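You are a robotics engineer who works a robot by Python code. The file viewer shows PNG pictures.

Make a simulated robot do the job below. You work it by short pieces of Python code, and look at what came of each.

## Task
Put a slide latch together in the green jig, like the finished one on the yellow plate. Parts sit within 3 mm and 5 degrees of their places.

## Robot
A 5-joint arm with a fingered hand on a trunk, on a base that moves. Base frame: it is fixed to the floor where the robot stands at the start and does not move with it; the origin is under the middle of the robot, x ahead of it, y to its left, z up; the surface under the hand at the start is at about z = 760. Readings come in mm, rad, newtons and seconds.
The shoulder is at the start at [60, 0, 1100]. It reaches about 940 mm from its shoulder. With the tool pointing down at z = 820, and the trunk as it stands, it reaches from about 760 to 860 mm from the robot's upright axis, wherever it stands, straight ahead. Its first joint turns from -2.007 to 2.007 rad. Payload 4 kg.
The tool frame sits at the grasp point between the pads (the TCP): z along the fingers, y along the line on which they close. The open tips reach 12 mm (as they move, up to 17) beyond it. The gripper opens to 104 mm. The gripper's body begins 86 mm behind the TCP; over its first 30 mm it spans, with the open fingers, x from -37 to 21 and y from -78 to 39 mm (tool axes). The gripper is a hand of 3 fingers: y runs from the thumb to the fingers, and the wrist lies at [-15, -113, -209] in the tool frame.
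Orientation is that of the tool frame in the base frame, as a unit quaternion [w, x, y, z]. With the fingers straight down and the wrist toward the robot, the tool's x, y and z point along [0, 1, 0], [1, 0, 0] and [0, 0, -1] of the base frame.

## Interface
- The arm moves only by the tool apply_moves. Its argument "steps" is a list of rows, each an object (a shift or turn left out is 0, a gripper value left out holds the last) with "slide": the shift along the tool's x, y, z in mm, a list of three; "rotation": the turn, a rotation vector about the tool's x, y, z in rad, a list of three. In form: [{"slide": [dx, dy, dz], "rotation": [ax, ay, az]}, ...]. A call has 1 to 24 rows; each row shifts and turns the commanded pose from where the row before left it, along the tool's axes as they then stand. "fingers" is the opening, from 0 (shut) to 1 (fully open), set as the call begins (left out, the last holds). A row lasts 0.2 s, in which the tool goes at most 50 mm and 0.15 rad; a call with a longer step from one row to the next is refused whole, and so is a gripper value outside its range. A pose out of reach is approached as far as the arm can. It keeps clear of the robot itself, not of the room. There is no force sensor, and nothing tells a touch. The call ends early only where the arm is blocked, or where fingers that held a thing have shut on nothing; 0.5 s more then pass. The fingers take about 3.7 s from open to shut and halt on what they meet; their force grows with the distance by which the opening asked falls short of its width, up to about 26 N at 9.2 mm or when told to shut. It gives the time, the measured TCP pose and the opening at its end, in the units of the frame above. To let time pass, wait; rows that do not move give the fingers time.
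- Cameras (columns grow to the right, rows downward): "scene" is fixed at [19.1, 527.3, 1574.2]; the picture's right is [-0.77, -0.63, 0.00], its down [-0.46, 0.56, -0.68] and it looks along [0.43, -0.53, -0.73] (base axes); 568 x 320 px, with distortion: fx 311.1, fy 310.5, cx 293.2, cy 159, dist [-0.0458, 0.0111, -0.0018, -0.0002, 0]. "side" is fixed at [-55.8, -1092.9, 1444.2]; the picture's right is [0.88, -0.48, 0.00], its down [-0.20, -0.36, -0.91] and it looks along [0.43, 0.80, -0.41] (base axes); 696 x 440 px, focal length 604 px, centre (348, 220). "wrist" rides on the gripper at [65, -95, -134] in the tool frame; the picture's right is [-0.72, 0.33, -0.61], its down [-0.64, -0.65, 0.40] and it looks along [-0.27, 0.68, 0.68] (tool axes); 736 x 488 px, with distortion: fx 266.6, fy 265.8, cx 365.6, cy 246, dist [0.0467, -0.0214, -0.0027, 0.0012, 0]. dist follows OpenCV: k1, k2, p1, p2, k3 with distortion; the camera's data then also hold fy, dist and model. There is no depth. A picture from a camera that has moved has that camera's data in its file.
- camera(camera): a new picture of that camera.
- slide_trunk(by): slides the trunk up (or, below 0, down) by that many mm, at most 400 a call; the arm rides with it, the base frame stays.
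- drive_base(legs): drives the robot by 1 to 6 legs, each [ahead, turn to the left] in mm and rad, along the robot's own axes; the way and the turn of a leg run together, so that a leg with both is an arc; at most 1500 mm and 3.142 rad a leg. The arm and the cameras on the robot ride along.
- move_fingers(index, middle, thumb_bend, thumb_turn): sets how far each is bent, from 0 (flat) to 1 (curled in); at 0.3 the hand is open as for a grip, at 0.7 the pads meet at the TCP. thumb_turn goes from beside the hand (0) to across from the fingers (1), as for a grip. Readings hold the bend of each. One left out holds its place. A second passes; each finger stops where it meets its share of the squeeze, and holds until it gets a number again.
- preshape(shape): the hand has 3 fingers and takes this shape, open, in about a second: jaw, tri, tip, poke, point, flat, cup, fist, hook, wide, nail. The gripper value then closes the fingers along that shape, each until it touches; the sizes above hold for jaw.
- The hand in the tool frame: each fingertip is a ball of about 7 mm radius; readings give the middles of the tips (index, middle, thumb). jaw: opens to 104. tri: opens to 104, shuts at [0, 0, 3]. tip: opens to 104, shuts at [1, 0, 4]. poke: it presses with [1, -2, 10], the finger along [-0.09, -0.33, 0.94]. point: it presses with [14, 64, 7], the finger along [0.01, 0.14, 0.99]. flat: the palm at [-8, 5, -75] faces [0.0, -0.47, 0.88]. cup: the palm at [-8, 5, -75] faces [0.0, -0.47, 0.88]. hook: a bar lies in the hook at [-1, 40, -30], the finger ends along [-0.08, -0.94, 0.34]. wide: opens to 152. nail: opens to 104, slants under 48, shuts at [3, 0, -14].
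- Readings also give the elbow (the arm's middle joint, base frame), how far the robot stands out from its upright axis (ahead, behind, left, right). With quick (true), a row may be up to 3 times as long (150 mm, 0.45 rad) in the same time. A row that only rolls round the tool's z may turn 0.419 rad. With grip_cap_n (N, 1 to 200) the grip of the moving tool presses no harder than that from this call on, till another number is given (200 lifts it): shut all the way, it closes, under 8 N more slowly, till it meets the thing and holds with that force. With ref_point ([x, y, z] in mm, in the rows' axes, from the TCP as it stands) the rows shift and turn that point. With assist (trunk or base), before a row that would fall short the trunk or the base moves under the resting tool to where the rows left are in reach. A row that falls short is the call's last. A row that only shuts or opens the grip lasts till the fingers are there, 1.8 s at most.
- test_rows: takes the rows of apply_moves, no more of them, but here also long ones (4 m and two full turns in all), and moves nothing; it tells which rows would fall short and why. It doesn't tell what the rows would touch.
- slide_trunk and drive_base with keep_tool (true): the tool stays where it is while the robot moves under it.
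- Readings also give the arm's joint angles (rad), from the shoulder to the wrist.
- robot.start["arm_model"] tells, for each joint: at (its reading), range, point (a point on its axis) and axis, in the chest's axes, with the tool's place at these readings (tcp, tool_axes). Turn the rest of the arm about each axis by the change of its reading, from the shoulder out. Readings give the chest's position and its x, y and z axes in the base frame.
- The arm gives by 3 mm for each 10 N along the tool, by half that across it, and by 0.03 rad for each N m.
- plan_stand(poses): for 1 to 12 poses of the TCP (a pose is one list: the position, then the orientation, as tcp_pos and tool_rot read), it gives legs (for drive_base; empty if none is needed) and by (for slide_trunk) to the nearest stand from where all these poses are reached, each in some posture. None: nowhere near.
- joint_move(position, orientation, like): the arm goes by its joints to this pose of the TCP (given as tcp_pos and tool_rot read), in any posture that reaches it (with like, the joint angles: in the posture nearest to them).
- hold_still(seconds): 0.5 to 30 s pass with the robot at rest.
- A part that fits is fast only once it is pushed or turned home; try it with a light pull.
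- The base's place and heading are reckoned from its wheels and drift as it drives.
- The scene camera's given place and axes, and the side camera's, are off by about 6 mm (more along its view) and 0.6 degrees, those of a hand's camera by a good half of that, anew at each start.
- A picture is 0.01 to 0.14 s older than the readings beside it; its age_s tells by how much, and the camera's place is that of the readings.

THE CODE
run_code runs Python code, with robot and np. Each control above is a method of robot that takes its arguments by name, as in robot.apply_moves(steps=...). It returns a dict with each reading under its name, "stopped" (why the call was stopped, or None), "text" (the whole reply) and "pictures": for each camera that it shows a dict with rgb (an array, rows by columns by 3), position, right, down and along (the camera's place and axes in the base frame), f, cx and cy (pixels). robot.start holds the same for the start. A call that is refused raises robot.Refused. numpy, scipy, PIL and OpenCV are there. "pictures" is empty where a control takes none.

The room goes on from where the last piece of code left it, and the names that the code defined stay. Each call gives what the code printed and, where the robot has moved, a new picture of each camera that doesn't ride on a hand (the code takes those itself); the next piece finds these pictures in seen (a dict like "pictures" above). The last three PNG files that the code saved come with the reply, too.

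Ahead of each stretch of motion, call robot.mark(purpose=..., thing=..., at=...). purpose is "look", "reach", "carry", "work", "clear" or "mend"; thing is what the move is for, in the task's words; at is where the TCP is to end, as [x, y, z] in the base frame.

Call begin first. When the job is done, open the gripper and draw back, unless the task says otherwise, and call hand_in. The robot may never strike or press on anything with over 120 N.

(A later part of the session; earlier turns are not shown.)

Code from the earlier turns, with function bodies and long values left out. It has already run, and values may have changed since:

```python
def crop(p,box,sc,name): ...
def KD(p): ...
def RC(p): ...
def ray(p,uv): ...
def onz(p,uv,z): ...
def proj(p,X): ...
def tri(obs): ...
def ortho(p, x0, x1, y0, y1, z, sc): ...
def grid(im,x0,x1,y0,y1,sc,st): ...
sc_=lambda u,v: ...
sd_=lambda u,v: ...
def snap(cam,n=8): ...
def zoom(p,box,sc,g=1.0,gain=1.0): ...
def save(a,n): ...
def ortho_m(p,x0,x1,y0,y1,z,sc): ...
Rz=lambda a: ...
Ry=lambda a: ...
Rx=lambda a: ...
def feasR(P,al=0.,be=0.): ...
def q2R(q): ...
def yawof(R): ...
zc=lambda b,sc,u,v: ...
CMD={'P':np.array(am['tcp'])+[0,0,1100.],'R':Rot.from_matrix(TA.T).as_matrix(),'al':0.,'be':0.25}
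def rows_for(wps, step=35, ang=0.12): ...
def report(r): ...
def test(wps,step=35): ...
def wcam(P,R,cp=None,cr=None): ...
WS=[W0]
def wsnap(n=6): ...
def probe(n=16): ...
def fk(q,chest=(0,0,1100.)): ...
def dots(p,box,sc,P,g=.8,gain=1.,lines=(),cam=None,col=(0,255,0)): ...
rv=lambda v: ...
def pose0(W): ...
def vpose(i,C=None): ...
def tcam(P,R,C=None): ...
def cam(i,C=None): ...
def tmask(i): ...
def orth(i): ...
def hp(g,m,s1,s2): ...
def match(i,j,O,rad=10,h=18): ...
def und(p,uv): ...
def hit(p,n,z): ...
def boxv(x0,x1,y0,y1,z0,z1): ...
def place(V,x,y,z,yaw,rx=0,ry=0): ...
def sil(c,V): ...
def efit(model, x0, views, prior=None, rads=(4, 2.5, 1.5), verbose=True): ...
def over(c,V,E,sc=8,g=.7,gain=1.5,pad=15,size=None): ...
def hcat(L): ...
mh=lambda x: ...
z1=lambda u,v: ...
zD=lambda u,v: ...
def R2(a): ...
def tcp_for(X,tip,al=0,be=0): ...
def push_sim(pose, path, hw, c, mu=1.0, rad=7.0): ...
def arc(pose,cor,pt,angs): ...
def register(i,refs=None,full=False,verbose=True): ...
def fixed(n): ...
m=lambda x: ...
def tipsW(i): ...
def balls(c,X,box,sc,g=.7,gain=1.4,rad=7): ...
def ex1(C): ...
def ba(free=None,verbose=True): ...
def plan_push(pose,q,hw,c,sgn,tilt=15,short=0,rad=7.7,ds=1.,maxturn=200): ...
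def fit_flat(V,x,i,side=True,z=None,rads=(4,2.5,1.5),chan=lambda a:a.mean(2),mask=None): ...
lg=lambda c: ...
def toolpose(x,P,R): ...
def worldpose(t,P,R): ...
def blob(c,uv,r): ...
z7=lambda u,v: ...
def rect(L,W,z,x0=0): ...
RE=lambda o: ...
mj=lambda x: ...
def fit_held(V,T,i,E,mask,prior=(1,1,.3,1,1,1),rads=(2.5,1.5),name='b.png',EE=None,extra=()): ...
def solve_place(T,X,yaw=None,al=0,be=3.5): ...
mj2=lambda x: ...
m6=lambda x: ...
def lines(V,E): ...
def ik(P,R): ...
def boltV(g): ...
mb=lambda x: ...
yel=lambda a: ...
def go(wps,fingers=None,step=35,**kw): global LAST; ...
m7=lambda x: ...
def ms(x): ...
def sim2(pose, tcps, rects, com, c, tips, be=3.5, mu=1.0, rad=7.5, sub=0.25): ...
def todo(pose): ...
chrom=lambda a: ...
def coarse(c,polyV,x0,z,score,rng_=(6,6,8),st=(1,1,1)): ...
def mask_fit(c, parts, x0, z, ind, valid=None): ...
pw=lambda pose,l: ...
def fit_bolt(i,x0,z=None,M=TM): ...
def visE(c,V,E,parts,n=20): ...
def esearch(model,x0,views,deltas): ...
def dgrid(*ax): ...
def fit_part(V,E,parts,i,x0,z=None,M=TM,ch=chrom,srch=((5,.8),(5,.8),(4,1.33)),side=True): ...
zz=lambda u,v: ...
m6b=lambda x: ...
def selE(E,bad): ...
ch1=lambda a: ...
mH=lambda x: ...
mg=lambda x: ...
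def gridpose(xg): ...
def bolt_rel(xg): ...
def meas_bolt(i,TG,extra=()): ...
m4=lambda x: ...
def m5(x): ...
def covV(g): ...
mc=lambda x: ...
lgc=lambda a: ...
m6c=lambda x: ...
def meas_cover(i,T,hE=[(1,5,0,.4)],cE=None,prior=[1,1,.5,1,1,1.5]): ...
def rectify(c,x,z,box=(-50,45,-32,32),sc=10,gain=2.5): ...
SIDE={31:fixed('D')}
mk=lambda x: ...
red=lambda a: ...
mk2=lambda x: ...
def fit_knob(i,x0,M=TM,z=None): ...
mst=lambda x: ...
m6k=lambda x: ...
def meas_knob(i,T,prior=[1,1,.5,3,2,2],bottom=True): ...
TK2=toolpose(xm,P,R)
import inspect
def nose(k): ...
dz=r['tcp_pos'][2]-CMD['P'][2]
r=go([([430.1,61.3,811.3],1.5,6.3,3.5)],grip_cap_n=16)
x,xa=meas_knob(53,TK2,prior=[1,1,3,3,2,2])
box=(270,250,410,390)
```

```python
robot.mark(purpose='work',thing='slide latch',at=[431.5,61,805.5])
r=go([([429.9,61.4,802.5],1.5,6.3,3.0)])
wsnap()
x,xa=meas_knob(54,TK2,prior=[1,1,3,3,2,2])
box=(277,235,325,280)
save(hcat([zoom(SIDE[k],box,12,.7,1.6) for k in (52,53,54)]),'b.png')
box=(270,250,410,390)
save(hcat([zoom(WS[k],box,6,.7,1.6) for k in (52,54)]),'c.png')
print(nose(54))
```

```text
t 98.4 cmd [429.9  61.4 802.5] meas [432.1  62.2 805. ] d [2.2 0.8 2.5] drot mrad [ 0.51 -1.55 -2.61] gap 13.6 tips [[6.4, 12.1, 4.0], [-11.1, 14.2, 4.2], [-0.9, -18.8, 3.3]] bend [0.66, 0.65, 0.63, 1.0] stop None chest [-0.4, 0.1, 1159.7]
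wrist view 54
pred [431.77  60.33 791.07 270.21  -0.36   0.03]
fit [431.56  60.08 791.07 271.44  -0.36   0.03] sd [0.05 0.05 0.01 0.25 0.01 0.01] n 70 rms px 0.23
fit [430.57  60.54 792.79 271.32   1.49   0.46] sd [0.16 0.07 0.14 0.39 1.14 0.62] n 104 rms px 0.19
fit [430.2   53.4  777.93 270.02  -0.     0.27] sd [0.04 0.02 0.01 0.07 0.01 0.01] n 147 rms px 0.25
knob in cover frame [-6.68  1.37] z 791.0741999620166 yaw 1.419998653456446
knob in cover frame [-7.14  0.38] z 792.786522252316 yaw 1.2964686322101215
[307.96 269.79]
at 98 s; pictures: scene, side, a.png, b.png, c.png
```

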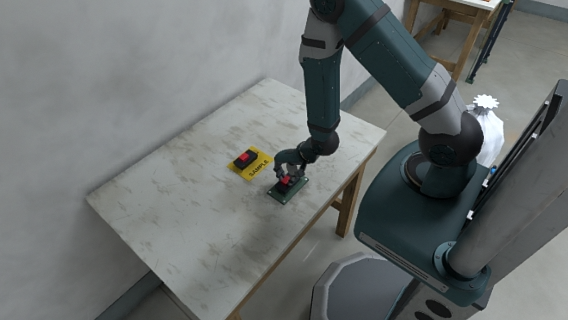

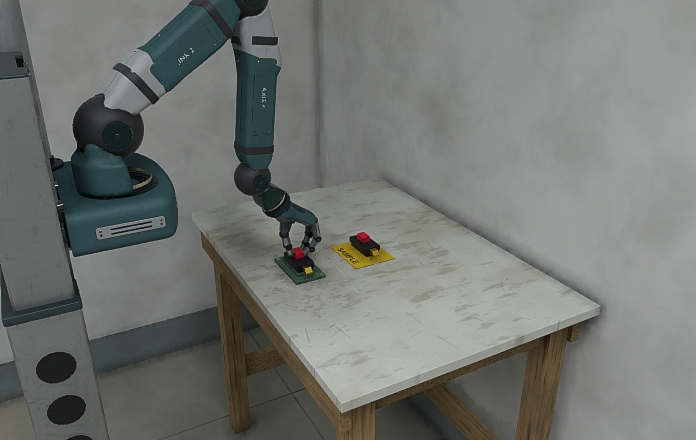

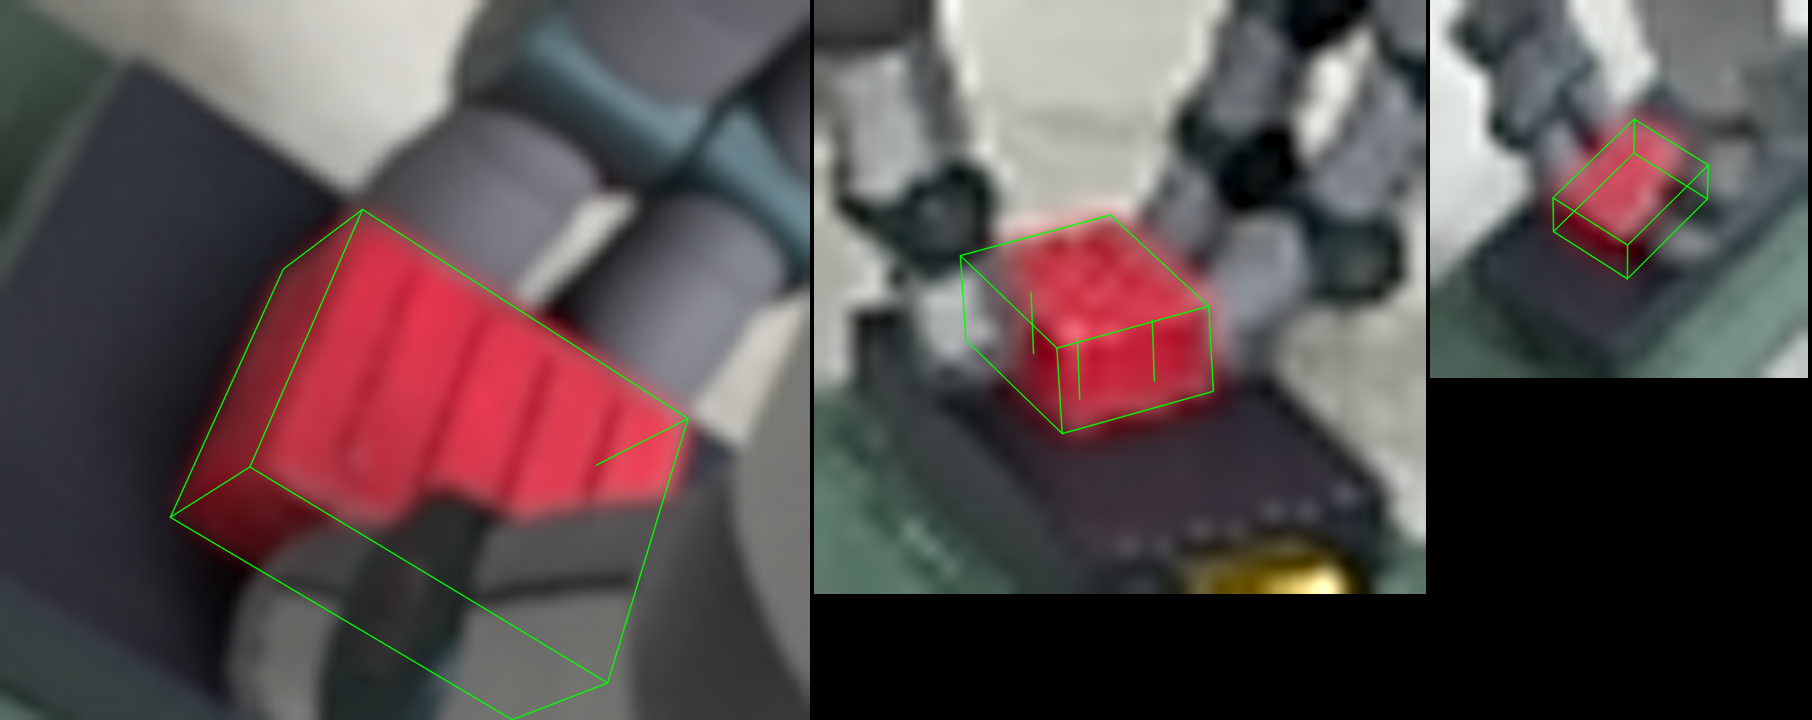

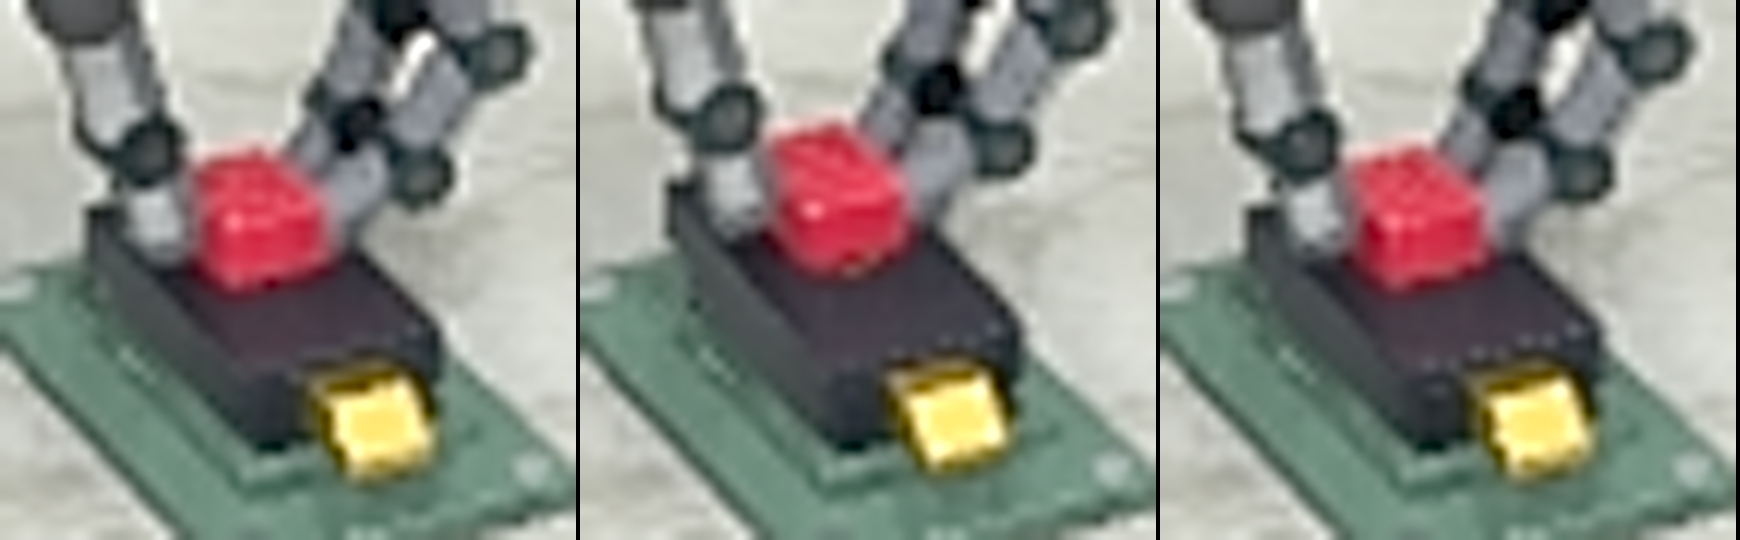

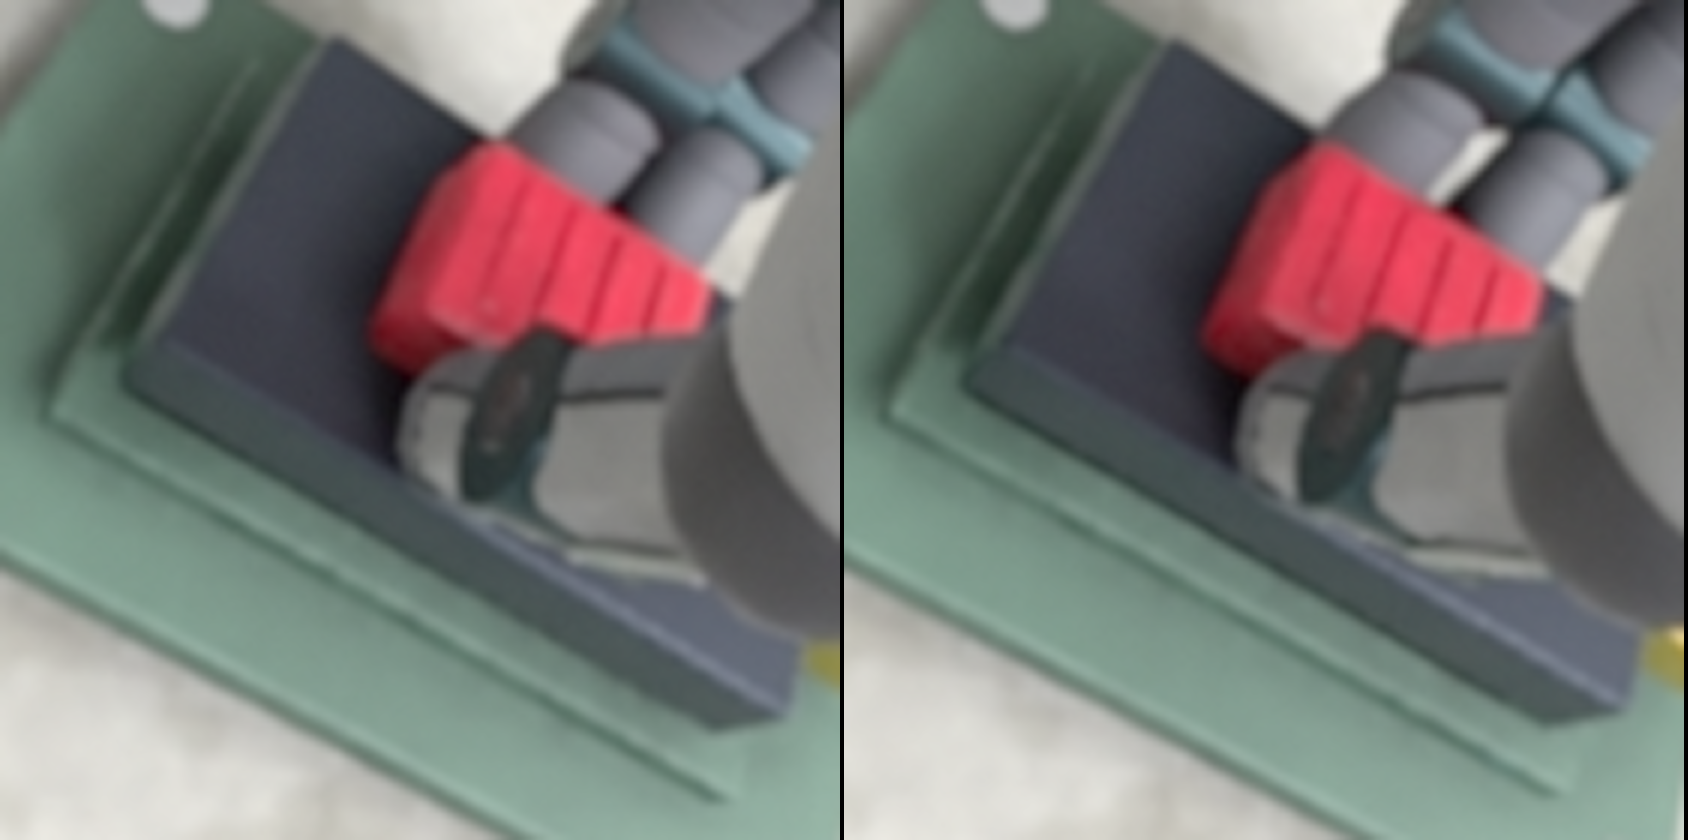

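```python
robot.mark(purpose='clear',thing='red knob',at=[465,-40,870])
r=go([([429.9,61.3,807.3],1.5,6.3,1.7)],fingers=0.7)
if r['finger_gap']>24:
    r=go([([430,60,822],1.2,5.8,8),([436,42,852],0.6,4.6,20),([465,-40,870],0,3.5,32)])
wsnap()
from PIL import Image
Image.fromarray(WS[55]['rgb']).save('w.png')
```

```text
t 99.4 cmd [429.9  61.3 807.3] meas [432.1  60.1 808.3] d [ 2.2 -1.2  1. ] drot mrad [ 4.65 -3.12 -1.24] gap 67.4 tips [[5.2, 40.9, 3.6], [-10.5, 36.9, 3.4], [-0.3, -42.3, 3.1]] bend [0.44, 0.47, 0.44, 1.0] stop None chest [1.1, 0.2, 1158.9]
t 101.4 cmd [465. -40. 870.] meas [467.4 -38.6 869.3] d [ 2.4  1.4 -0.7] drot mrad [ 2.46 -0.16  4.96] gap 75.8 tips [[6.5, 42.8, 4.0], [-11.0, 43.7, 3.9], [-0.3, -44.9, 4.2]] bend [0.42, 0.43, 0.4, 0.99] stop None chest [1.0, 0.4, 1159.0]
wrist view 55
at 101 s; pictures: scene, side, w.png
```

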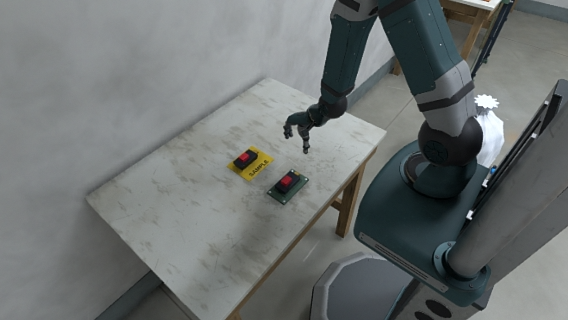

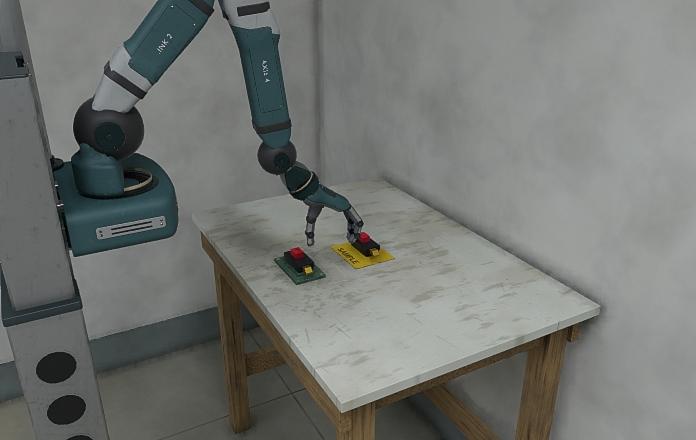

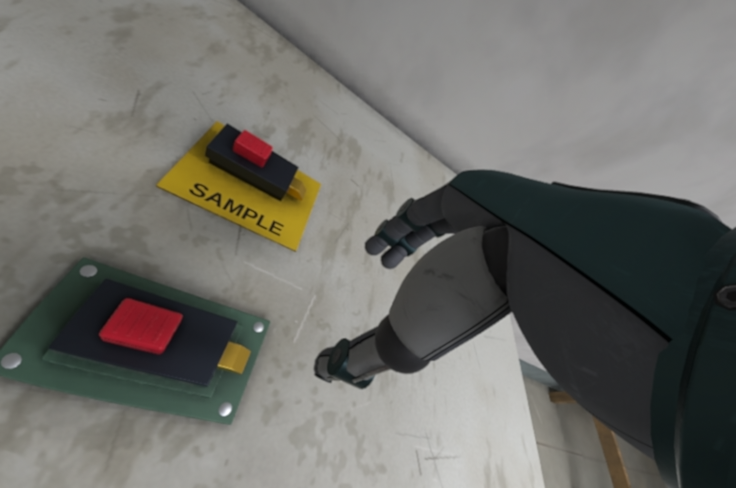

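```python
try:
    register(55,refs=['S','D',7,12,19,20,43])
except Exception as e: print('reg',e)
```

```text
{('S', 55): (64, 0.25), ('D', 55): (52, 0.35), (7, 55): (144, 0.13), (12, 55): (146, 0.16), (19, 55): (133, 0.16), (20, 55): (140, 0.15), (43, 55): (152, 0.14)}
55 dev [ 0.34  0.3  -0.12  1.42  0.46 -0.63] vs cmd [ 3.45  0.78 -0.07] [2.76 2.29 2.97]
at 101 s; pictures: none, as the robot has not moved
```

```python
c=cam(55);cD=fixed('D');cS=fixed('S');SIDE[55]=cD
gr=lambda k:k['f32'][...,1]-k['f32'][...,0]
BE8=[(0,1),(2,3),(4,5),(6,7),(0,2),(1,3),(4,6),(5,7),(0,4),(1,5),(2,6),(3,7)]
ims=[]
for name,xc0,xk0 in(('jig',[430.6,53.4,777.9,270,0,0],[430.6,60.4,792.6,271,0,0]),('sample',[612.3,63.1,772.9,270.4,0,0],[612.3,69.5,787.5,270.4,0,0])):
    V=np.r_[m6c(np.array(xc0))[:8],m6k(np.array(xk0))];parts=[list(range(8)),list(range(8,16))]
    vs=[]
    for k in (c,cD,cS):
        S_={frozenset(e) for e in sil(k,V[:8])}
        vs.append((k,k['f32']*1.5,[e for e in visE(k,V,BE8,parts) if frozenset(e[:2]) in S_],None))
    xc=efit(m6c,xc0,vs,prior=[2,2,2,3,2,2],rads=(2,1.5))
    xkk=efit(m6k,xk0,[(k,gr(k),[e+(0,1,1) for e in sil(k,m6k(np.array(xk0)))],None) for k in (c,cD,cS)],prior=[2,2,2,3,2,2],rads=(2.5,1.5))
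    print(name,'knob in cover frame',R2(-xc[3])@(xkk[:2]-xc[:2]),'knob top over cover top',xkk[2]+12.4-xc[2]-13,'yaw',xkk[3]-xc[3])
    V=np.r_[m6c(xc)[:8],m6k(xkk)];E=BE8+[(a+8,b+8) for a,b in BE8]
    ims.append(hcat([over(k,V,visE(k,V,E,parts),size=s,pad=p) for k,s,p in((c,800,25),(cD,500,10),(cS,400,8))]))
save(ims[0],'a.png');save(ims[1],'b.png')
save(hcat([zoom(c,(0,240,290,440),4,.7,1.5),zoom(c,(150,110,330,255),4,.7,1.5)]),'c.png')
```

```text
fit [431.88  53.24 777.62 270.45   3.36  -0.06] sd [0.03 0.05 0.15 0.07 0.37 0.32] n 330 rms px 0.27
fit [430.34  59.82 793.57 271.16  -2.69  -1.93] sd [0.04 0.04 0.21 0.13 0.35 0.36] n 192 rms px 0.19
jig knob in cover frame [-6.59 -1.49] knob top over cover top 15.35029568141033 yaw 0.7097767691315084
fit [612.34  63.26 772.4  269.84   4.29  -0.54] sd [0.23 0.06 0.2  0.2  0.68 0.23] n 159 rms px 0.28
fit [611.7   69.21 788.34 269.47  -1.9   -1.23] sd [0.32 0.08 0.27 0.43 0.65 0.49] n 116 rms px 0.18
sample knob in cover frame [-5.95 -0.66] knob top over cover top 15.347037711130838 yaw -0.3661641296439484
at 101 s; pictures: a.png, b.png, c.png
```

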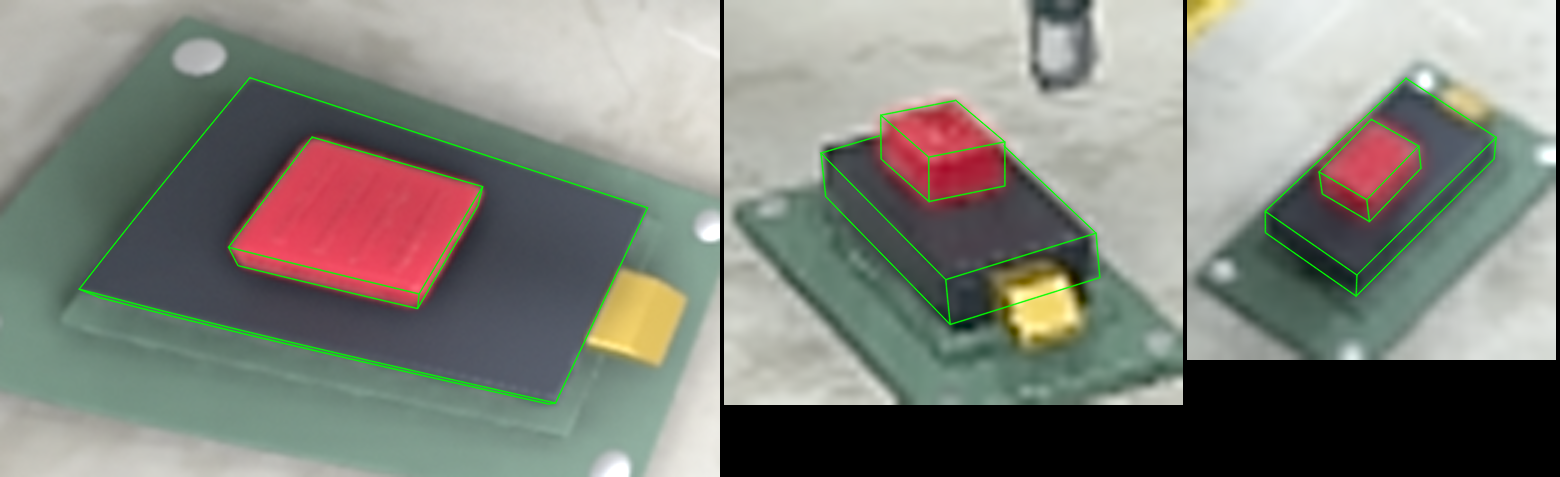

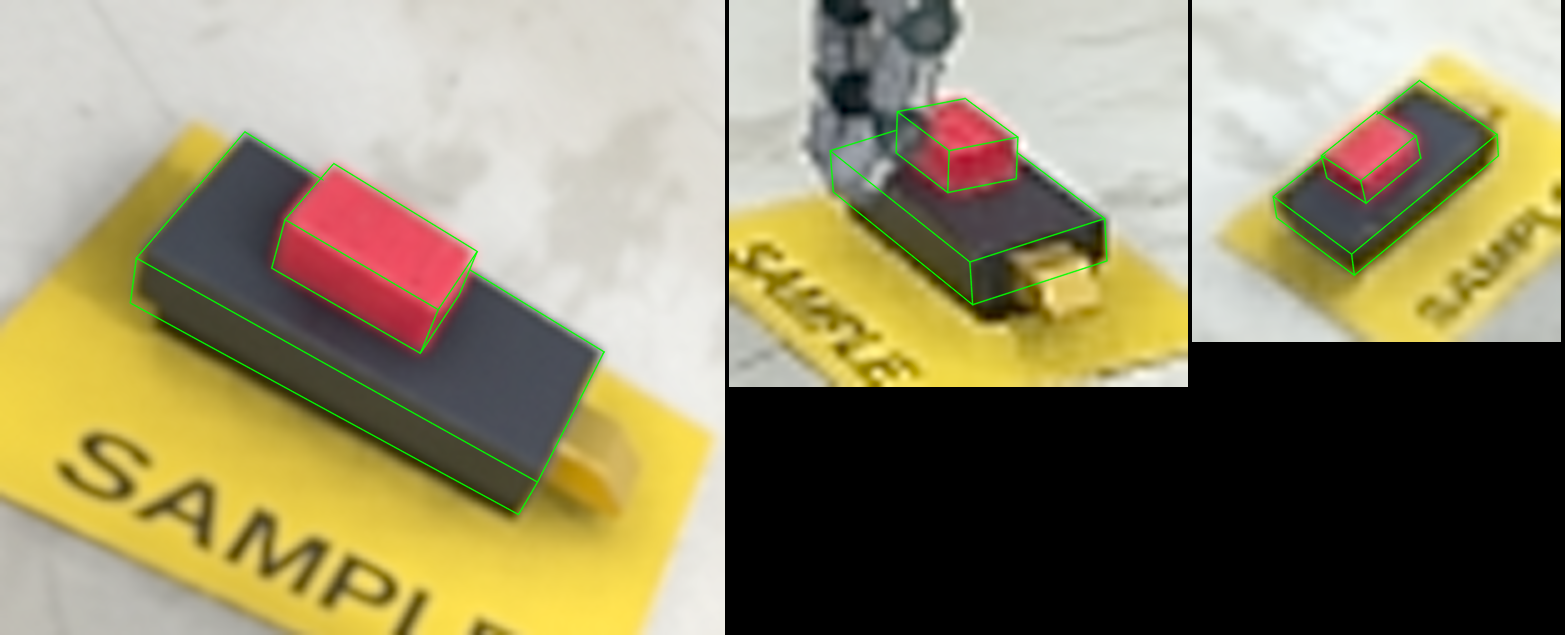

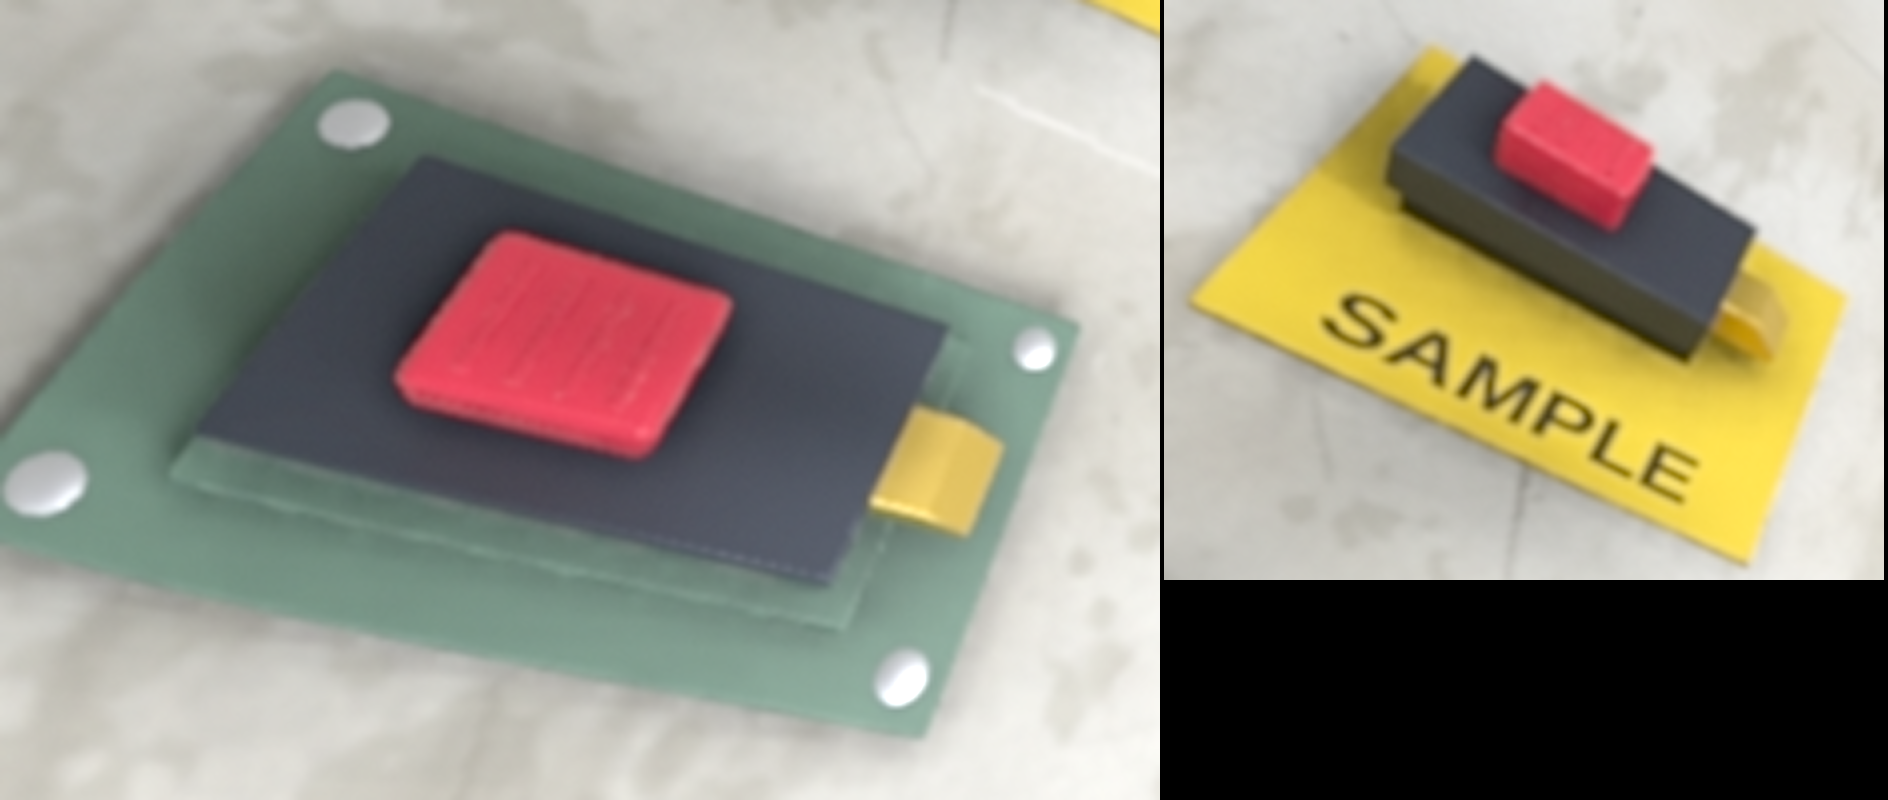

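```python
box=(277,240,325,285)
save(hcat([zoom(SIDE[k],box,12,.7,1.6) for k in (50,52,55)]),'b.png')
V=m6c(np.array([430.6,53.4,777.9,270,0,0]))[:8]
E=[(1,5,.1,.9),(5,7,0,.25),(3,7,.65,1),(0,4),(4,6,0,.25),(6,7),(0,1)]
for k in (50,52,54,55):
    print(k,end=' ');efit(m6c,[430.6,53.4,777.9,270,0,0],[(SIDE[k],SIDE[k]['f32']*1.5,E,None)],prior=[.01,.01,2,.01,3,3],rads=(2,1.5))
```

```text
50 fit [430.6   53.4  777.05 270.    -0.26  -0.66] sd [0.01 0.01 0.63 0.01 1.09 0.78] n 37 rms px 0.25
52 fit [430.6   53.4  778.16 270.    -0.93   1.33] sd [0.01 0.01 0.67 0.01 1.01 0.94] n 32 rms px 0.27
54 fit [430.6   53.4  778.42 270.    -0.71   0.85] sd [0.01 0.01 0.67 0.01 1.05 0.87] n 32 rms px 0.3
55 fit [430.6   53.4  777.32 270.     0.23  -0.72] sd [0.01 0.01 0.68 0.01 1.18 0.85] n 35 rms px 0.28
at 101 s; pictures: b.png
```

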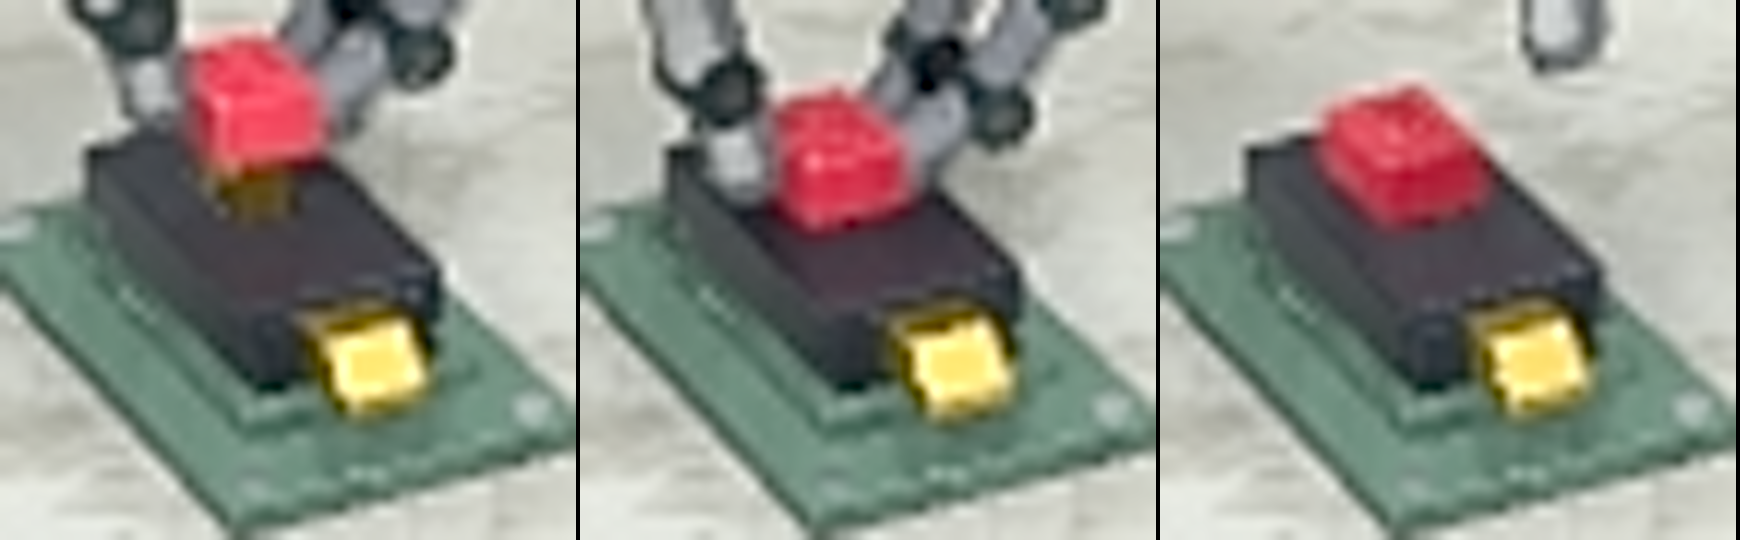

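Request:
hand_in()

```text
Handed in.
```

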